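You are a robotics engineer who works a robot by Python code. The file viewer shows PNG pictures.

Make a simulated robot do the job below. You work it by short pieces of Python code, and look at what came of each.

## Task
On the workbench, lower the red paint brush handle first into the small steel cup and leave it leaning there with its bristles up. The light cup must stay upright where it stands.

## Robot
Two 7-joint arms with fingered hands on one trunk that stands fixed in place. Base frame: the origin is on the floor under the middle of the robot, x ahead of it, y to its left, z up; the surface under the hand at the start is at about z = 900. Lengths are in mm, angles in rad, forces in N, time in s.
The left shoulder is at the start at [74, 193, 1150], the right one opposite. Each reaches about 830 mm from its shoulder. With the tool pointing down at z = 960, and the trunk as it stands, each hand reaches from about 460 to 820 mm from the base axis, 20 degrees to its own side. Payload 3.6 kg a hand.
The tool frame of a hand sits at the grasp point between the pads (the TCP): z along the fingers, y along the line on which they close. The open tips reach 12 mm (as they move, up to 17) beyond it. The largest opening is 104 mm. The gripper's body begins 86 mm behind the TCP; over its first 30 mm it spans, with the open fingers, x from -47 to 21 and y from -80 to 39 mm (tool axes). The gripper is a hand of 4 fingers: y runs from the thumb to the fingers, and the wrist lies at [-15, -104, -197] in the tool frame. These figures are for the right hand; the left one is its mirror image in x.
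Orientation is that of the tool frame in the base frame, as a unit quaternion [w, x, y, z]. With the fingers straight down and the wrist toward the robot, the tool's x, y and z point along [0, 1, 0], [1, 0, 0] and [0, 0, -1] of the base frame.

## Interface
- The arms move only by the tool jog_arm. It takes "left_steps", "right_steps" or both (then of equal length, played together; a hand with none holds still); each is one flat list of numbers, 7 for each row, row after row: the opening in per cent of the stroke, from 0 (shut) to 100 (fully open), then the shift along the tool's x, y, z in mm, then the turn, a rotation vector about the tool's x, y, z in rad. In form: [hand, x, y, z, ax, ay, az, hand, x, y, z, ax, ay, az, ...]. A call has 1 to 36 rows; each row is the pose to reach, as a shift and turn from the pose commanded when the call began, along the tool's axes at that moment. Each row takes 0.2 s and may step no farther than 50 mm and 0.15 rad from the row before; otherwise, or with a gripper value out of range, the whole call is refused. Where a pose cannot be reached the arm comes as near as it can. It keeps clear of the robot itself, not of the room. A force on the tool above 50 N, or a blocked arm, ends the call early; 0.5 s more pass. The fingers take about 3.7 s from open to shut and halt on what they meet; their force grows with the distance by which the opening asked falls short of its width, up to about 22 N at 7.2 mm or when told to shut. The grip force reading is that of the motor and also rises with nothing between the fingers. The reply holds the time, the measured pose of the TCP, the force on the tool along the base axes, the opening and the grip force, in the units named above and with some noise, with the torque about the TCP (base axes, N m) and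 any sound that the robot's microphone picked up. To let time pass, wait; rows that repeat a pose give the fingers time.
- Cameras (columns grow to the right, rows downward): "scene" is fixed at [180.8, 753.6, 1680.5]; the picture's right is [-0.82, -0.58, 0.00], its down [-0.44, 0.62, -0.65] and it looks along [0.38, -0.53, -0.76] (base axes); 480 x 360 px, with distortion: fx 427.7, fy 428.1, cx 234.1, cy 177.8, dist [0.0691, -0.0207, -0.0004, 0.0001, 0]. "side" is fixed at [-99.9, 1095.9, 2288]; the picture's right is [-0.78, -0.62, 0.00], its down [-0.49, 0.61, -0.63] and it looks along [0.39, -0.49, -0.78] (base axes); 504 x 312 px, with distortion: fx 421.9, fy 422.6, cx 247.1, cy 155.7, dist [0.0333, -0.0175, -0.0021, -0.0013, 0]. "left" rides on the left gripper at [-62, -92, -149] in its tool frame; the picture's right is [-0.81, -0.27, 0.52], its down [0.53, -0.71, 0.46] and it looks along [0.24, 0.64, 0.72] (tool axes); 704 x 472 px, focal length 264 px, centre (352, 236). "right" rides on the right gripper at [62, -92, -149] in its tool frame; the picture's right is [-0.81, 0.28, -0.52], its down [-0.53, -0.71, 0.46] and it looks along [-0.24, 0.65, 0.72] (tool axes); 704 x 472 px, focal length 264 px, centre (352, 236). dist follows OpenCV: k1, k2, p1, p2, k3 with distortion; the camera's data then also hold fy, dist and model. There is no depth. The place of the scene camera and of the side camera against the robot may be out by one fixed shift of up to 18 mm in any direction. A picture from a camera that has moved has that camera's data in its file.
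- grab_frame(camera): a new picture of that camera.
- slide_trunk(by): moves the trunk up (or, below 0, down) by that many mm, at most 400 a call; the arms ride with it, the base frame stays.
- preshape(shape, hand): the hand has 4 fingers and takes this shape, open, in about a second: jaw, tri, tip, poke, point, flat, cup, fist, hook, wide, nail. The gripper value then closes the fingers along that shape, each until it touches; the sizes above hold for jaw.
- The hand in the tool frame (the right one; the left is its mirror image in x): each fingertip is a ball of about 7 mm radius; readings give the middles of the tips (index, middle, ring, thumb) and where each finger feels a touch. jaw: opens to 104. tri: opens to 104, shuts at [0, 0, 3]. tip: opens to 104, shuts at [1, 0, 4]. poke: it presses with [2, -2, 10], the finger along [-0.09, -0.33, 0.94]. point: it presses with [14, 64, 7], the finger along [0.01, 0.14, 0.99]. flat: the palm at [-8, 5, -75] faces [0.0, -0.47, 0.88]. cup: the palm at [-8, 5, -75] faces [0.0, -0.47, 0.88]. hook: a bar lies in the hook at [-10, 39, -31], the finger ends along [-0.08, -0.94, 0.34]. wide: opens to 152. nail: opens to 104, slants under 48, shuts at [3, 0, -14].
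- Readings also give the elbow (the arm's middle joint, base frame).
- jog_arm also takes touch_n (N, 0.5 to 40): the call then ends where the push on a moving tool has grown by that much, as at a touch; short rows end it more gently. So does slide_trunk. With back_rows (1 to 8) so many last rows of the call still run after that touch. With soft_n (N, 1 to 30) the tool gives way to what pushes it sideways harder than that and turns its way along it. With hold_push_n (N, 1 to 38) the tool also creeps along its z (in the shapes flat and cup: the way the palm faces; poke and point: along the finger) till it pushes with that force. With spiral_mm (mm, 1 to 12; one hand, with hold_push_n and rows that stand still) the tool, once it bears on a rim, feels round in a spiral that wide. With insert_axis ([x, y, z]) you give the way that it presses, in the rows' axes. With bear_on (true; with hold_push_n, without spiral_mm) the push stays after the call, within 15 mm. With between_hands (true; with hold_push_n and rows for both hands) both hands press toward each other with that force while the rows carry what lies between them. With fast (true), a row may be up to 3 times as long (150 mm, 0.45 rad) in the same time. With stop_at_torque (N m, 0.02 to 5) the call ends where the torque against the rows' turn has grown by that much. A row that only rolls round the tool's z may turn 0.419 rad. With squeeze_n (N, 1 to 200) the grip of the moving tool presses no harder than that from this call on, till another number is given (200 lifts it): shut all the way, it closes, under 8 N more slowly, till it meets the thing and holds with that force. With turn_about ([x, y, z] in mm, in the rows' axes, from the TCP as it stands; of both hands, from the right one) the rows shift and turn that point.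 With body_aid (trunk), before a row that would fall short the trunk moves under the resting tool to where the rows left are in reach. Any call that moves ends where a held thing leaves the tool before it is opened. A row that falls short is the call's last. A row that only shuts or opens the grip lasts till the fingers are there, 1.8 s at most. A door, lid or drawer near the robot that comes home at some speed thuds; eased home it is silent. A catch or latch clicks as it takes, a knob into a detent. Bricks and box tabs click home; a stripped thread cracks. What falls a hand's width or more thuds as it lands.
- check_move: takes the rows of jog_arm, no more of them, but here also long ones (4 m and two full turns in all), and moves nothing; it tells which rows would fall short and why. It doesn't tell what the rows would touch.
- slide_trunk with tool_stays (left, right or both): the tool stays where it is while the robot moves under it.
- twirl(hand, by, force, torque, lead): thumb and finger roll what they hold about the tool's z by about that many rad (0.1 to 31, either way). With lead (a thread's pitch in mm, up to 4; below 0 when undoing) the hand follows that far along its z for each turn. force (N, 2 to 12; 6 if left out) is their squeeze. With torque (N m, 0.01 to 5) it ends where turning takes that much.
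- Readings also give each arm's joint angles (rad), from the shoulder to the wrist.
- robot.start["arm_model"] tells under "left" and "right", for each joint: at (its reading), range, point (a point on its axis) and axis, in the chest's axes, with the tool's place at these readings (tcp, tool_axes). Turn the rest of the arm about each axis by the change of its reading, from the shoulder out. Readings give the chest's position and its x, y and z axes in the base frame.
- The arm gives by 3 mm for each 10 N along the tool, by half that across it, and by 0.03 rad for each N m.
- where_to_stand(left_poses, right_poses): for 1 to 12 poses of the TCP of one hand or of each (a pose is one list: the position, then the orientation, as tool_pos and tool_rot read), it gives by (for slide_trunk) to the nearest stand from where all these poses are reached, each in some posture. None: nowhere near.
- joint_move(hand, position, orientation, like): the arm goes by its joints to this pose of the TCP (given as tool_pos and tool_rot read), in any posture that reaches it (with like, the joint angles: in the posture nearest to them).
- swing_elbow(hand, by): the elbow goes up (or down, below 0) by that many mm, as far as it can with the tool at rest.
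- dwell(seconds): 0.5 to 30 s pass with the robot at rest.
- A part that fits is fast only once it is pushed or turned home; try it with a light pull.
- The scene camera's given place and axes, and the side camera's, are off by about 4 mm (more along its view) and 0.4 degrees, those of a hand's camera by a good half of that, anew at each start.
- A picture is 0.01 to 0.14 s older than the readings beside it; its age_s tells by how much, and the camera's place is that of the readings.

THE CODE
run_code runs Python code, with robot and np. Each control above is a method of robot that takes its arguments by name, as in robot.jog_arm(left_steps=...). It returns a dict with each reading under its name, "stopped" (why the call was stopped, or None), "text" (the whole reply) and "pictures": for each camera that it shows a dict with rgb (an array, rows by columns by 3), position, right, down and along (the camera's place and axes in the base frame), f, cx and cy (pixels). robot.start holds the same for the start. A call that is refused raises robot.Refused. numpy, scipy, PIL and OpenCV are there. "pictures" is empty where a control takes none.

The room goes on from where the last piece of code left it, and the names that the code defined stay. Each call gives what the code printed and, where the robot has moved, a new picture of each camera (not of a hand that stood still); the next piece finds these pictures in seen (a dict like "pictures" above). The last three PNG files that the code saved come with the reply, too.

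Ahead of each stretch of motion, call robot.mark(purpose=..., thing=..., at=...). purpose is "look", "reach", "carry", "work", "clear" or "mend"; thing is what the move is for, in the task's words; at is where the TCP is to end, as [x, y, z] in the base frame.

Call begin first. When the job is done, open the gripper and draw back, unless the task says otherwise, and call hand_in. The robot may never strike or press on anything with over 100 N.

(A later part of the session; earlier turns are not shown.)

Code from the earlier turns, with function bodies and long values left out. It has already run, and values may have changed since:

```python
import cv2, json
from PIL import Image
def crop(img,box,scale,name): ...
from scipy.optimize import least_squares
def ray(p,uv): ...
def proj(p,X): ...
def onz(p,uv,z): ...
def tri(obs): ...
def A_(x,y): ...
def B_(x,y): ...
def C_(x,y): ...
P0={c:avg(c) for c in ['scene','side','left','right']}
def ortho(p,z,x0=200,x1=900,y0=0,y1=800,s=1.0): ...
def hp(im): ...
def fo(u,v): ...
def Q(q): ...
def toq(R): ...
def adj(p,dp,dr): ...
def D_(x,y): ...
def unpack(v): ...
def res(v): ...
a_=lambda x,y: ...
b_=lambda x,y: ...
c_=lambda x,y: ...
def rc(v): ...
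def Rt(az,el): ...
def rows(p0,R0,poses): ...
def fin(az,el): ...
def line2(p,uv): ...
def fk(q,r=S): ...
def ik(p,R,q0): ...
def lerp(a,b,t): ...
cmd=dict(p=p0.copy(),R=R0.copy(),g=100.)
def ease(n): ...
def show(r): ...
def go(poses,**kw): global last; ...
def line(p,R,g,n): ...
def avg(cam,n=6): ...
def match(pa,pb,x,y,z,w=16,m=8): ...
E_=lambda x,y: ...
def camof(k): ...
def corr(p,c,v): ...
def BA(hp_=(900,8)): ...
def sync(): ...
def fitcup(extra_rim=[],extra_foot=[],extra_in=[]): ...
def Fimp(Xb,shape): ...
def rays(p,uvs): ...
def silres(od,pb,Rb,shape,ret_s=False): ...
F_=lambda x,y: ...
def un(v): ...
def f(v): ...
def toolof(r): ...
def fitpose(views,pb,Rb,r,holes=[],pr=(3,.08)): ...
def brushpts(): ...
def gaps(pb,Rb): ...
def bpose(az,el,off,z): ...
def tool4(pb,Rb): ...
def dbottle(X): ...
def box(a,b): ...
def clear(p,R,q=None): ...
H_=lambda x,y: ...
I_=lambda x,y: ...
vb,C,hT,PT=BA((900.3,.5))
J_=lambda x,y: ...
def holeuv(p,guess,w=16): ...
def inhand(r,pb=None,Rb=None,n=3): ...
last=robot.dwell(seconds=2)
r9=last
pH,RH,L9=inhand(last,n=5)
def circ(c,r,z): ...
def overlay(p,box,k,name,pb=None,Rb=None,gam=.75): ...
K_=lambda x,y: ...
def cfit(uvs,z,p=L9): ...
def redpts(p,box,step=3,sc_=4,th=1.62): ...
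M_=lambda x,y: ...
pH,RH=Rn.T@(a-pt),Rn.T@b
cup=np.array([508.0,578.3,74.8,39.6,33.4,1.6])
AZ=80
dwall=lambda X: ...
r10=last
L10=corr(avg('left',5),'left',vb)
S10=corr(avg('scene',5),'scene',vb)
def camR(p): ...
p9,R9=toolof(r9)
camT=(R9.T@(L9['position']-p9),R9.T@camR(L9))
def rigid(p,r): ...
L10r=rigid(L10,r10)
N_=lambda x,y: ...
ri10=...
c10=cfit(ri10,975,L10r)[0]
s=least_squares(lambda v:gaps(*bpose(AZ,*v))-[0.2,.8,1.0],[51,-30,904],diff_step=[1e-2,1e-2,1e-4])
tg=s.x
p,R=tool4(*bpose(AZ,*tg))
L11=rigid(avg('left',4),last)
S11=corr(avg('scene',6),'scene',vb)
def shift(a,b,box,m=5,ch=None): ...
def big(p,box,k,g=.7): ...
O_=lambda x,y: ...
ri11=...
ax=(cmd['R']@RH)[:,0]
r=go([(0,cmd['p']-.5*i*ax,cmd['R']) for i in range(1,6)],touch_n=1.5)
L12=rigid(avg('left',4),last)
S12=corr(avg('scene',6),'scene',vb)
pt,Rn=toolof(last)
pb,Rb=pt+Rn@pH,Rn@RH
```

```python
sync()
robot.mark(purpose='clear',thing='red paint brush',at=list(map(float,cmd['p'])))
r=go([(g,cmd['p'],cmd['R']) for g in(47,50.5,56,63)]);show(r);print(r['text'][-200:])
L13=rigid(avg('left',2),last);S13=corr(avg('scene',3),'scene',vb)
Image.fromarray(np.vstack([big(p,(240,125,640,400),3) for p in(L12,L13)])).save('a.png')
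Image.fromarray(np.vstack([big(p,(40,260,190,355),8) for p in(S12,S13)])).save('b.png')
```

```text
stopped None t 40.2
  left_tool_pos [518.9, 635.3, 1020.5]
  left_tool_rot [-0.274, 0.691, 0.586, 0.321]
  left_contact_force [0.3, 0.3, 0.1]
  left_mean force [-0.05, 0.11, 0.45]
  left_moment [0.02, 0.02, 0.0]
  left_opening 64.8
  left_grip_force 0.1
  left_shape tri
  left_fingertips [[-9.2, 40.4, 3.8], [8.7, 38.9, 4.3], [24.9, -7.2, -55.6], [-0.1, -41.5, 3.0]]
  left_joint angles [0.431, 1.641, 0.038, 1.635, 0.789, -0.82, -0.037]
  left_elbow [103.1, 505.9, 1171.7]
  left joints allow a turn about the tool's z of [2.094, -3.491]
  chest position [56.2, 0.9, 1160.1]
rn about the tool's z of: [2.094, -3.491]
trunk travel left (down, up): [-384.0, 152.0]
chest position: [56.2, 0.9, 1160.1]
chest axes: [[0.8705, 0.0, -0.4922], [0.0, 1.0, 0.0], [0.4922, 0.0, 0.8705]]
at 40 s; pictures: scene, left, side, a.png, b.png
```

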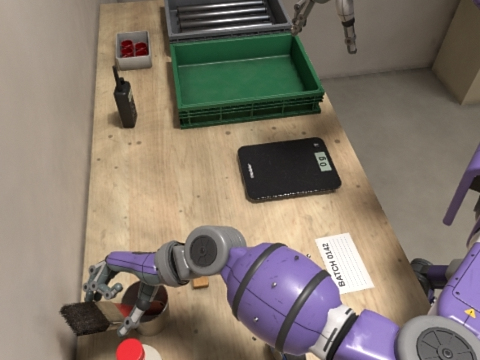

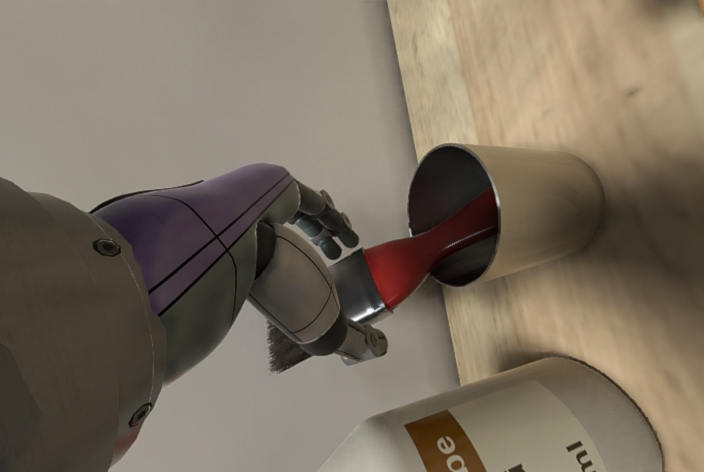

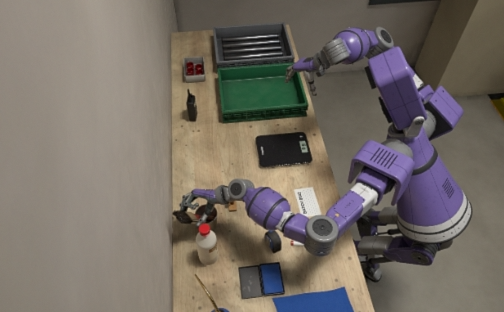

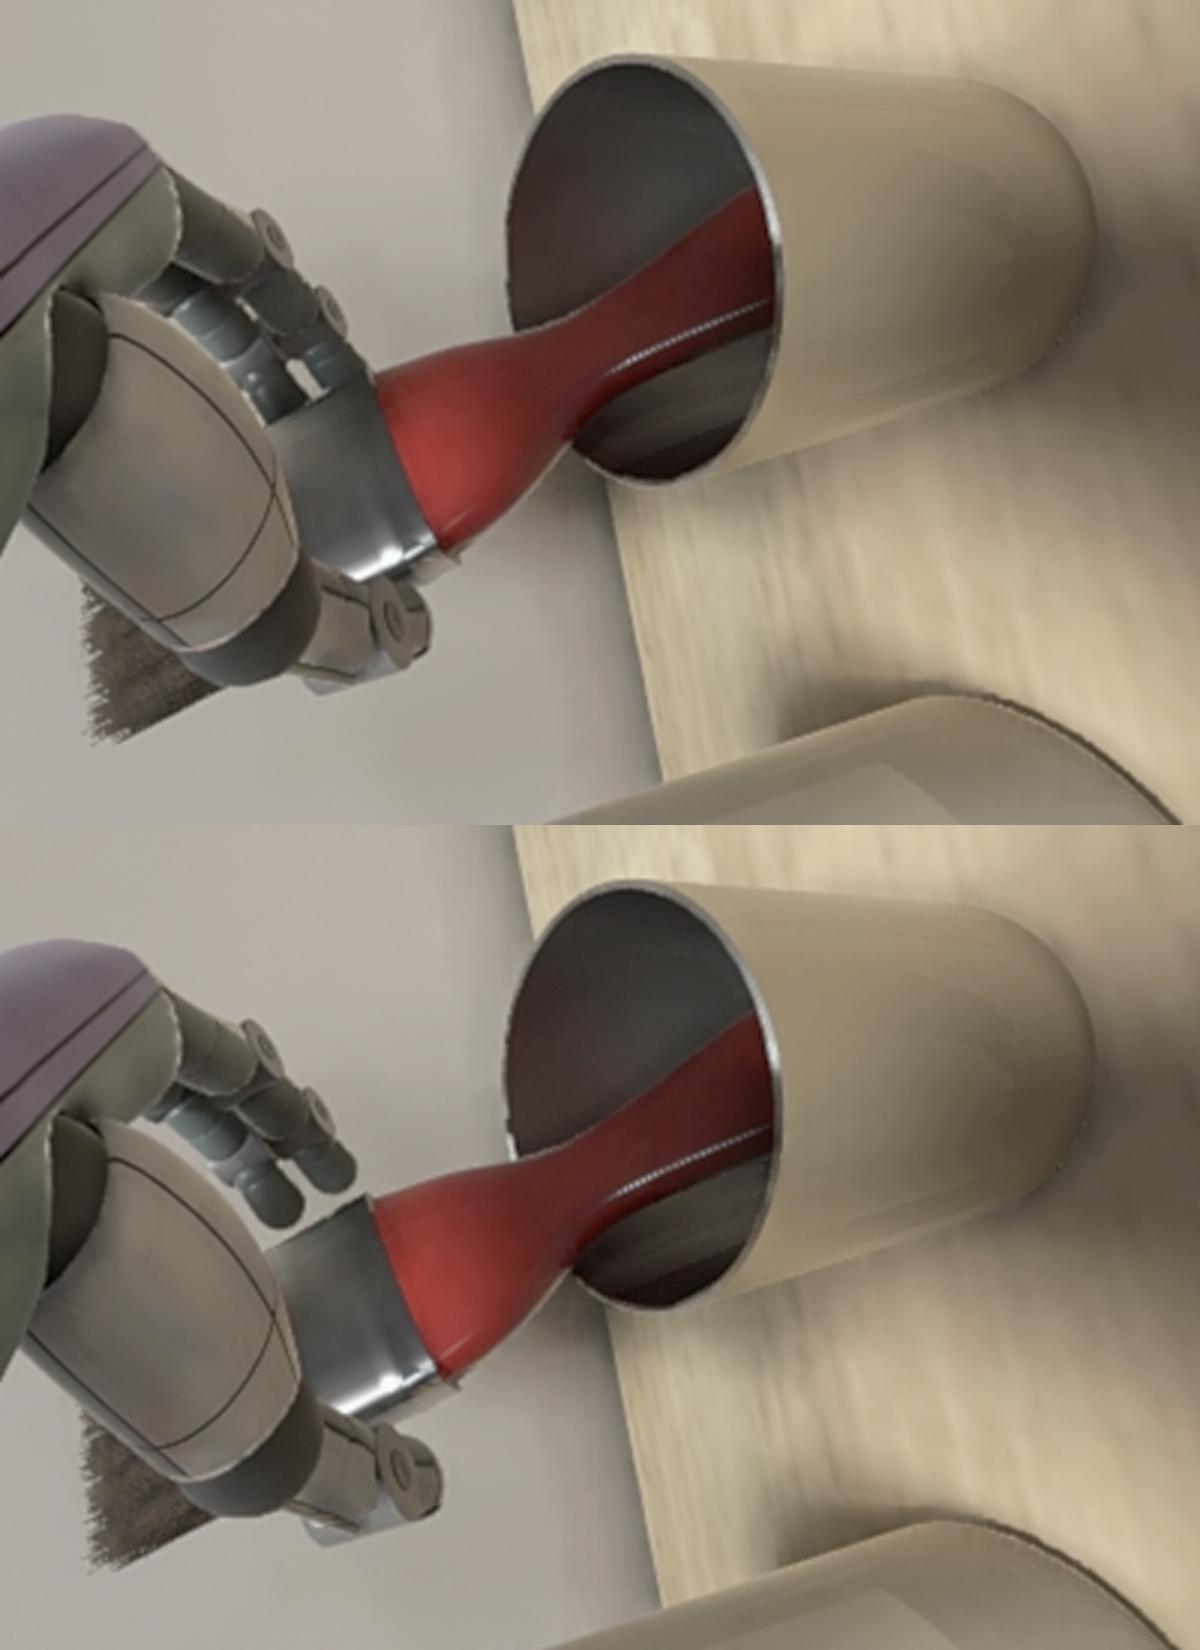

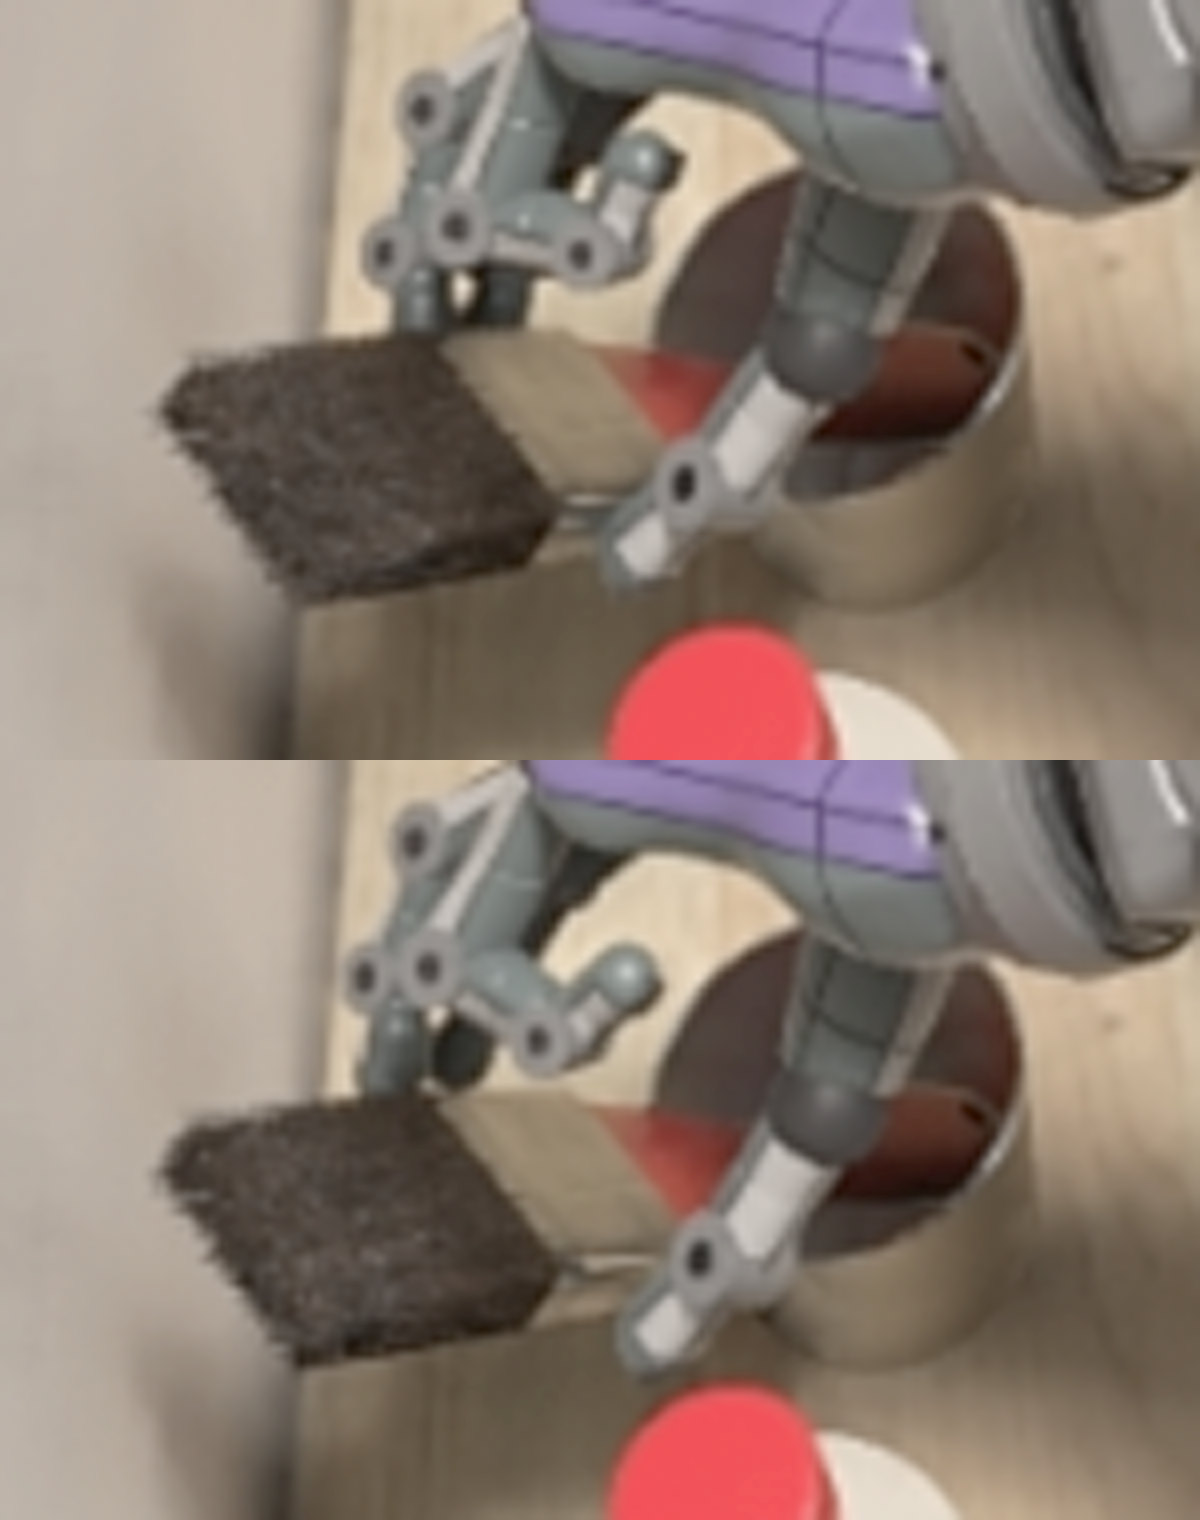

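```python
sync();pa,Ra=cmd['p'],cmd['R']
c1=pa-80*Ra[:,2];pe=pa-150*Ra[:,2]+[0,0,45]
poses=[];q=np.array(last['left_joint angles']);m=[]
for t in ease(12):
    p=(1-t)**2*pa+2*t*(1-t)*c1+t*t*pe;poses.append((63+37*np.clip((t-.4)/.5,0,1),p,Ra));q,e=ik(p,Ra,q);c=clear(p,Ra,q);c.pop('brush');m.append(min(min(v) for v in c.values()))
ck=robot.check_move(left_steps=rows(pa,Ra,poses))['text'];print(m,ck)
if ck.startswith('every row') and min(m)>=15:
    robot.mark(purpose='clear',thing='red paint brush',at=list(map(float,pe)))
    r=go(poses);show(r)
    L14=rigid(avg('left',3),last);S14=corr(avg('scene',4),'scene',vb)
    overlay(L14,(300,150,704,472),3,'a.png')
    Image.fromarray(np.vstack([big(p,(40,260,190,355),8) for p in(P0['scene'],S14)])).save('b.png')
    print('brush drift px',shift(S13,S14,(55,300,105,338)),'cap',shift(P0['scene'],S14,(112,338,160,354)))
```

```text
[19, 21, 26, 33, 42, 56, 74, 93, 107, 114, 118, 120] every row is in reach
left fingertips at the last pose, as now bent (base frame): [[541.0, 515.0, 1152.0], [542.0, 526.0, 1166.0], [491.0, 499.0, 1217.0], [462.0, 533.0, 1160.0]]
stopped None t 43.0
  left_tool_pos [503.6, 524.4, 1162.0]
  left_tool_rot [-0.274, 0.691, 0.586, 0.321]
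  left_contact_force [0.4, 0.7, 0.0]
  left_moment [0.02, -0.03, 0.03]
  left_opening 98.9
  left_grip_force 0.0
  left_shape tri
  left_fingertips [[-9.1, 57.4, 3.8], [7.9, 58.8, 4.4], [24.9, -7.2, -55.6], [0.2, -60.1, 0.9]]
  left_joint angles [0.541, 1.965, 0.162, 1.897, 1.075, -1.11, 0.103]
  left_elbow [101.4, 479.8, 1276.6]
  left joints allow a turn about the tool's z of [2.793, -2.618]
  chest position [56.6, 0.3, 1161.7]
brush drift px (np.float64(0.0), np.float64(0.375), 0.946) cap (np.float64(0.625), np.float64(5.0), 0.671)
at 43 s; pictures: scene, left, side, a.png, b.png
```

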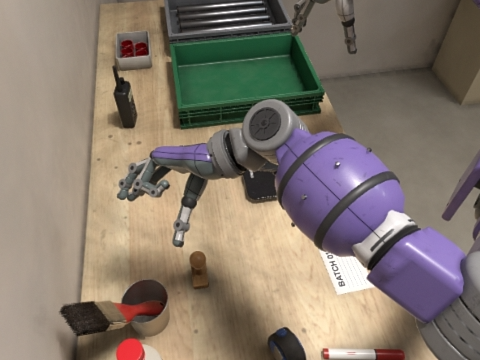

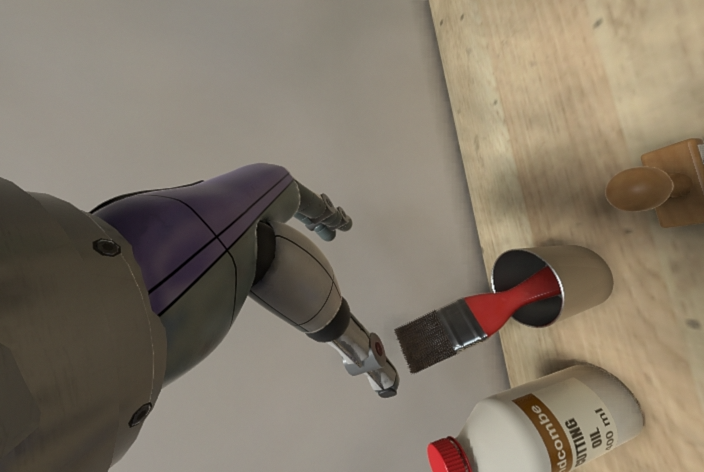

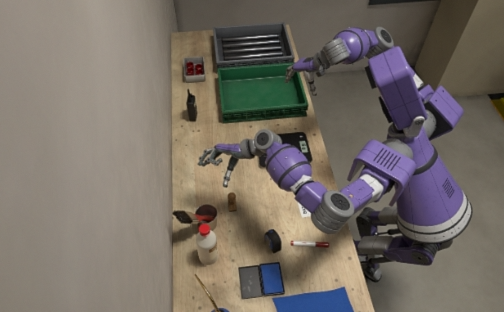

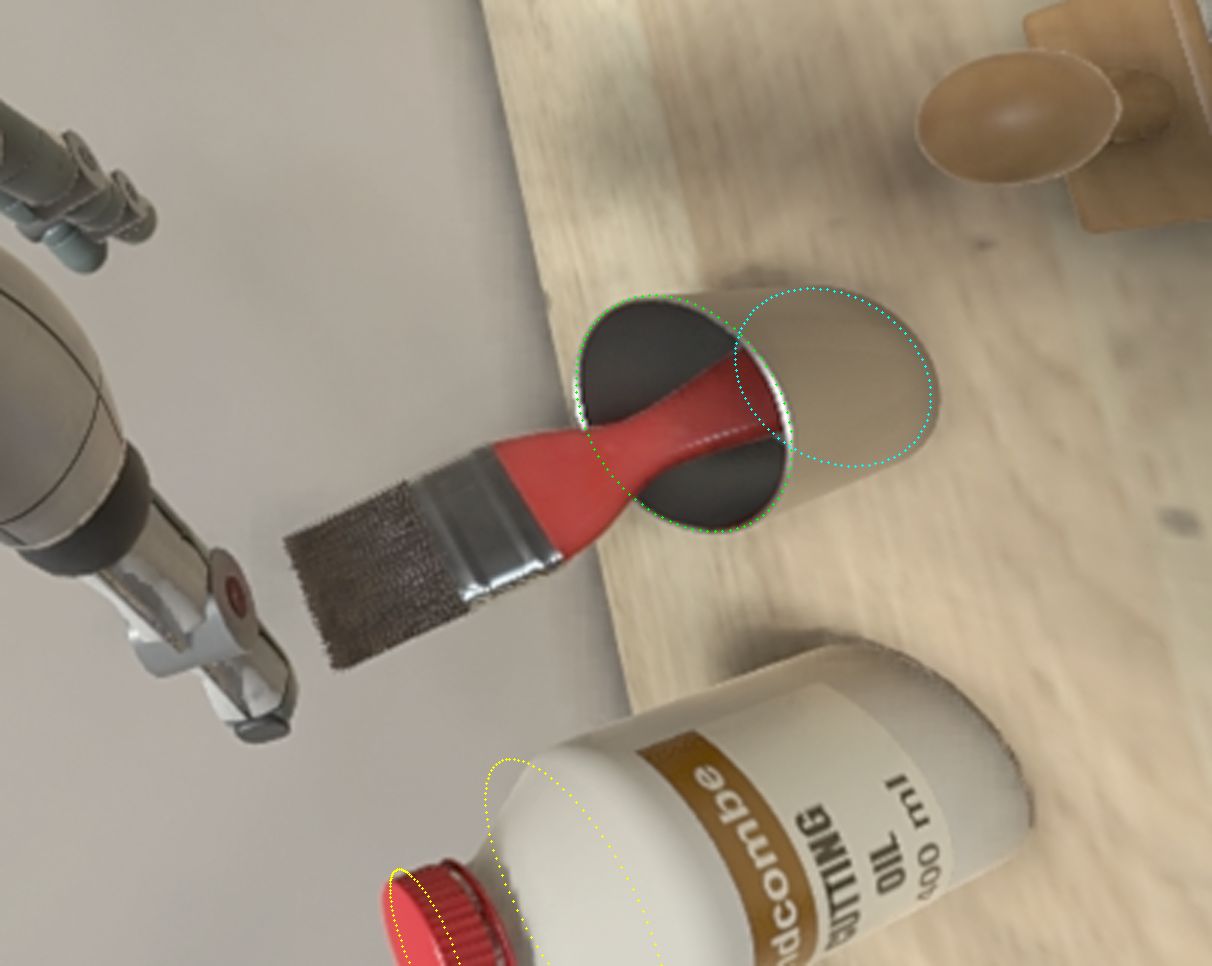

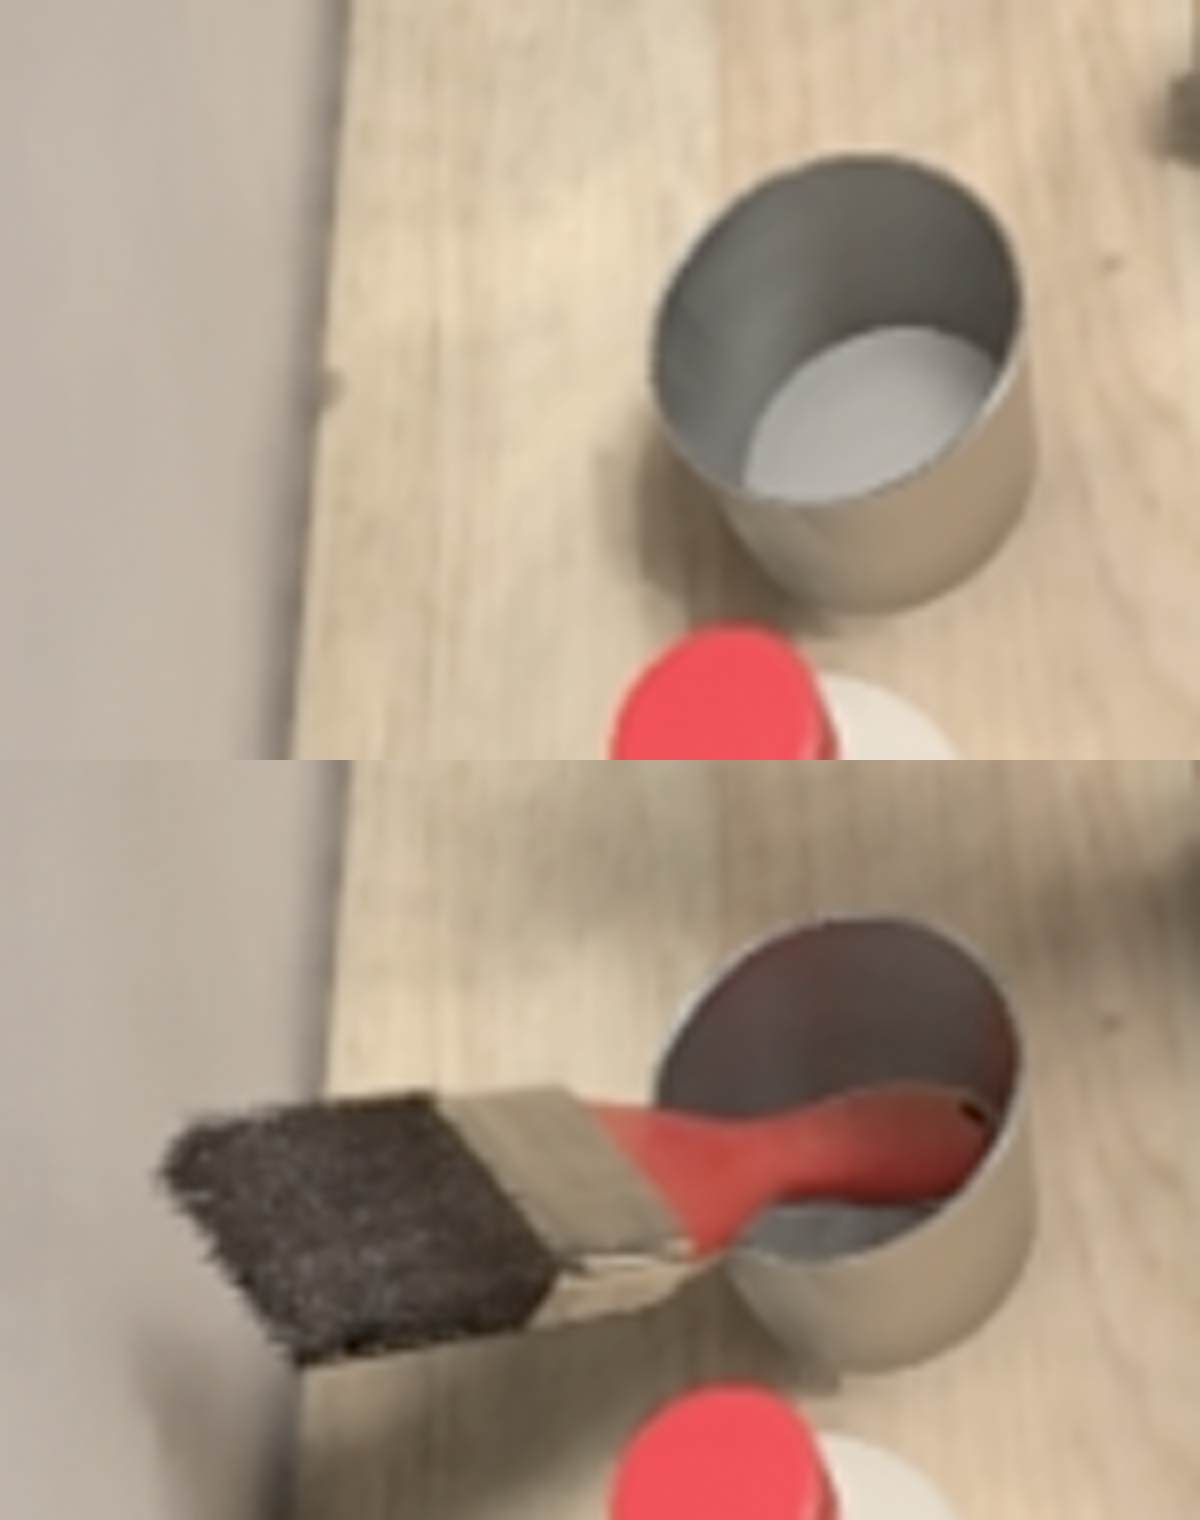

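Request:
hand_in()

```text
Handed in.
```

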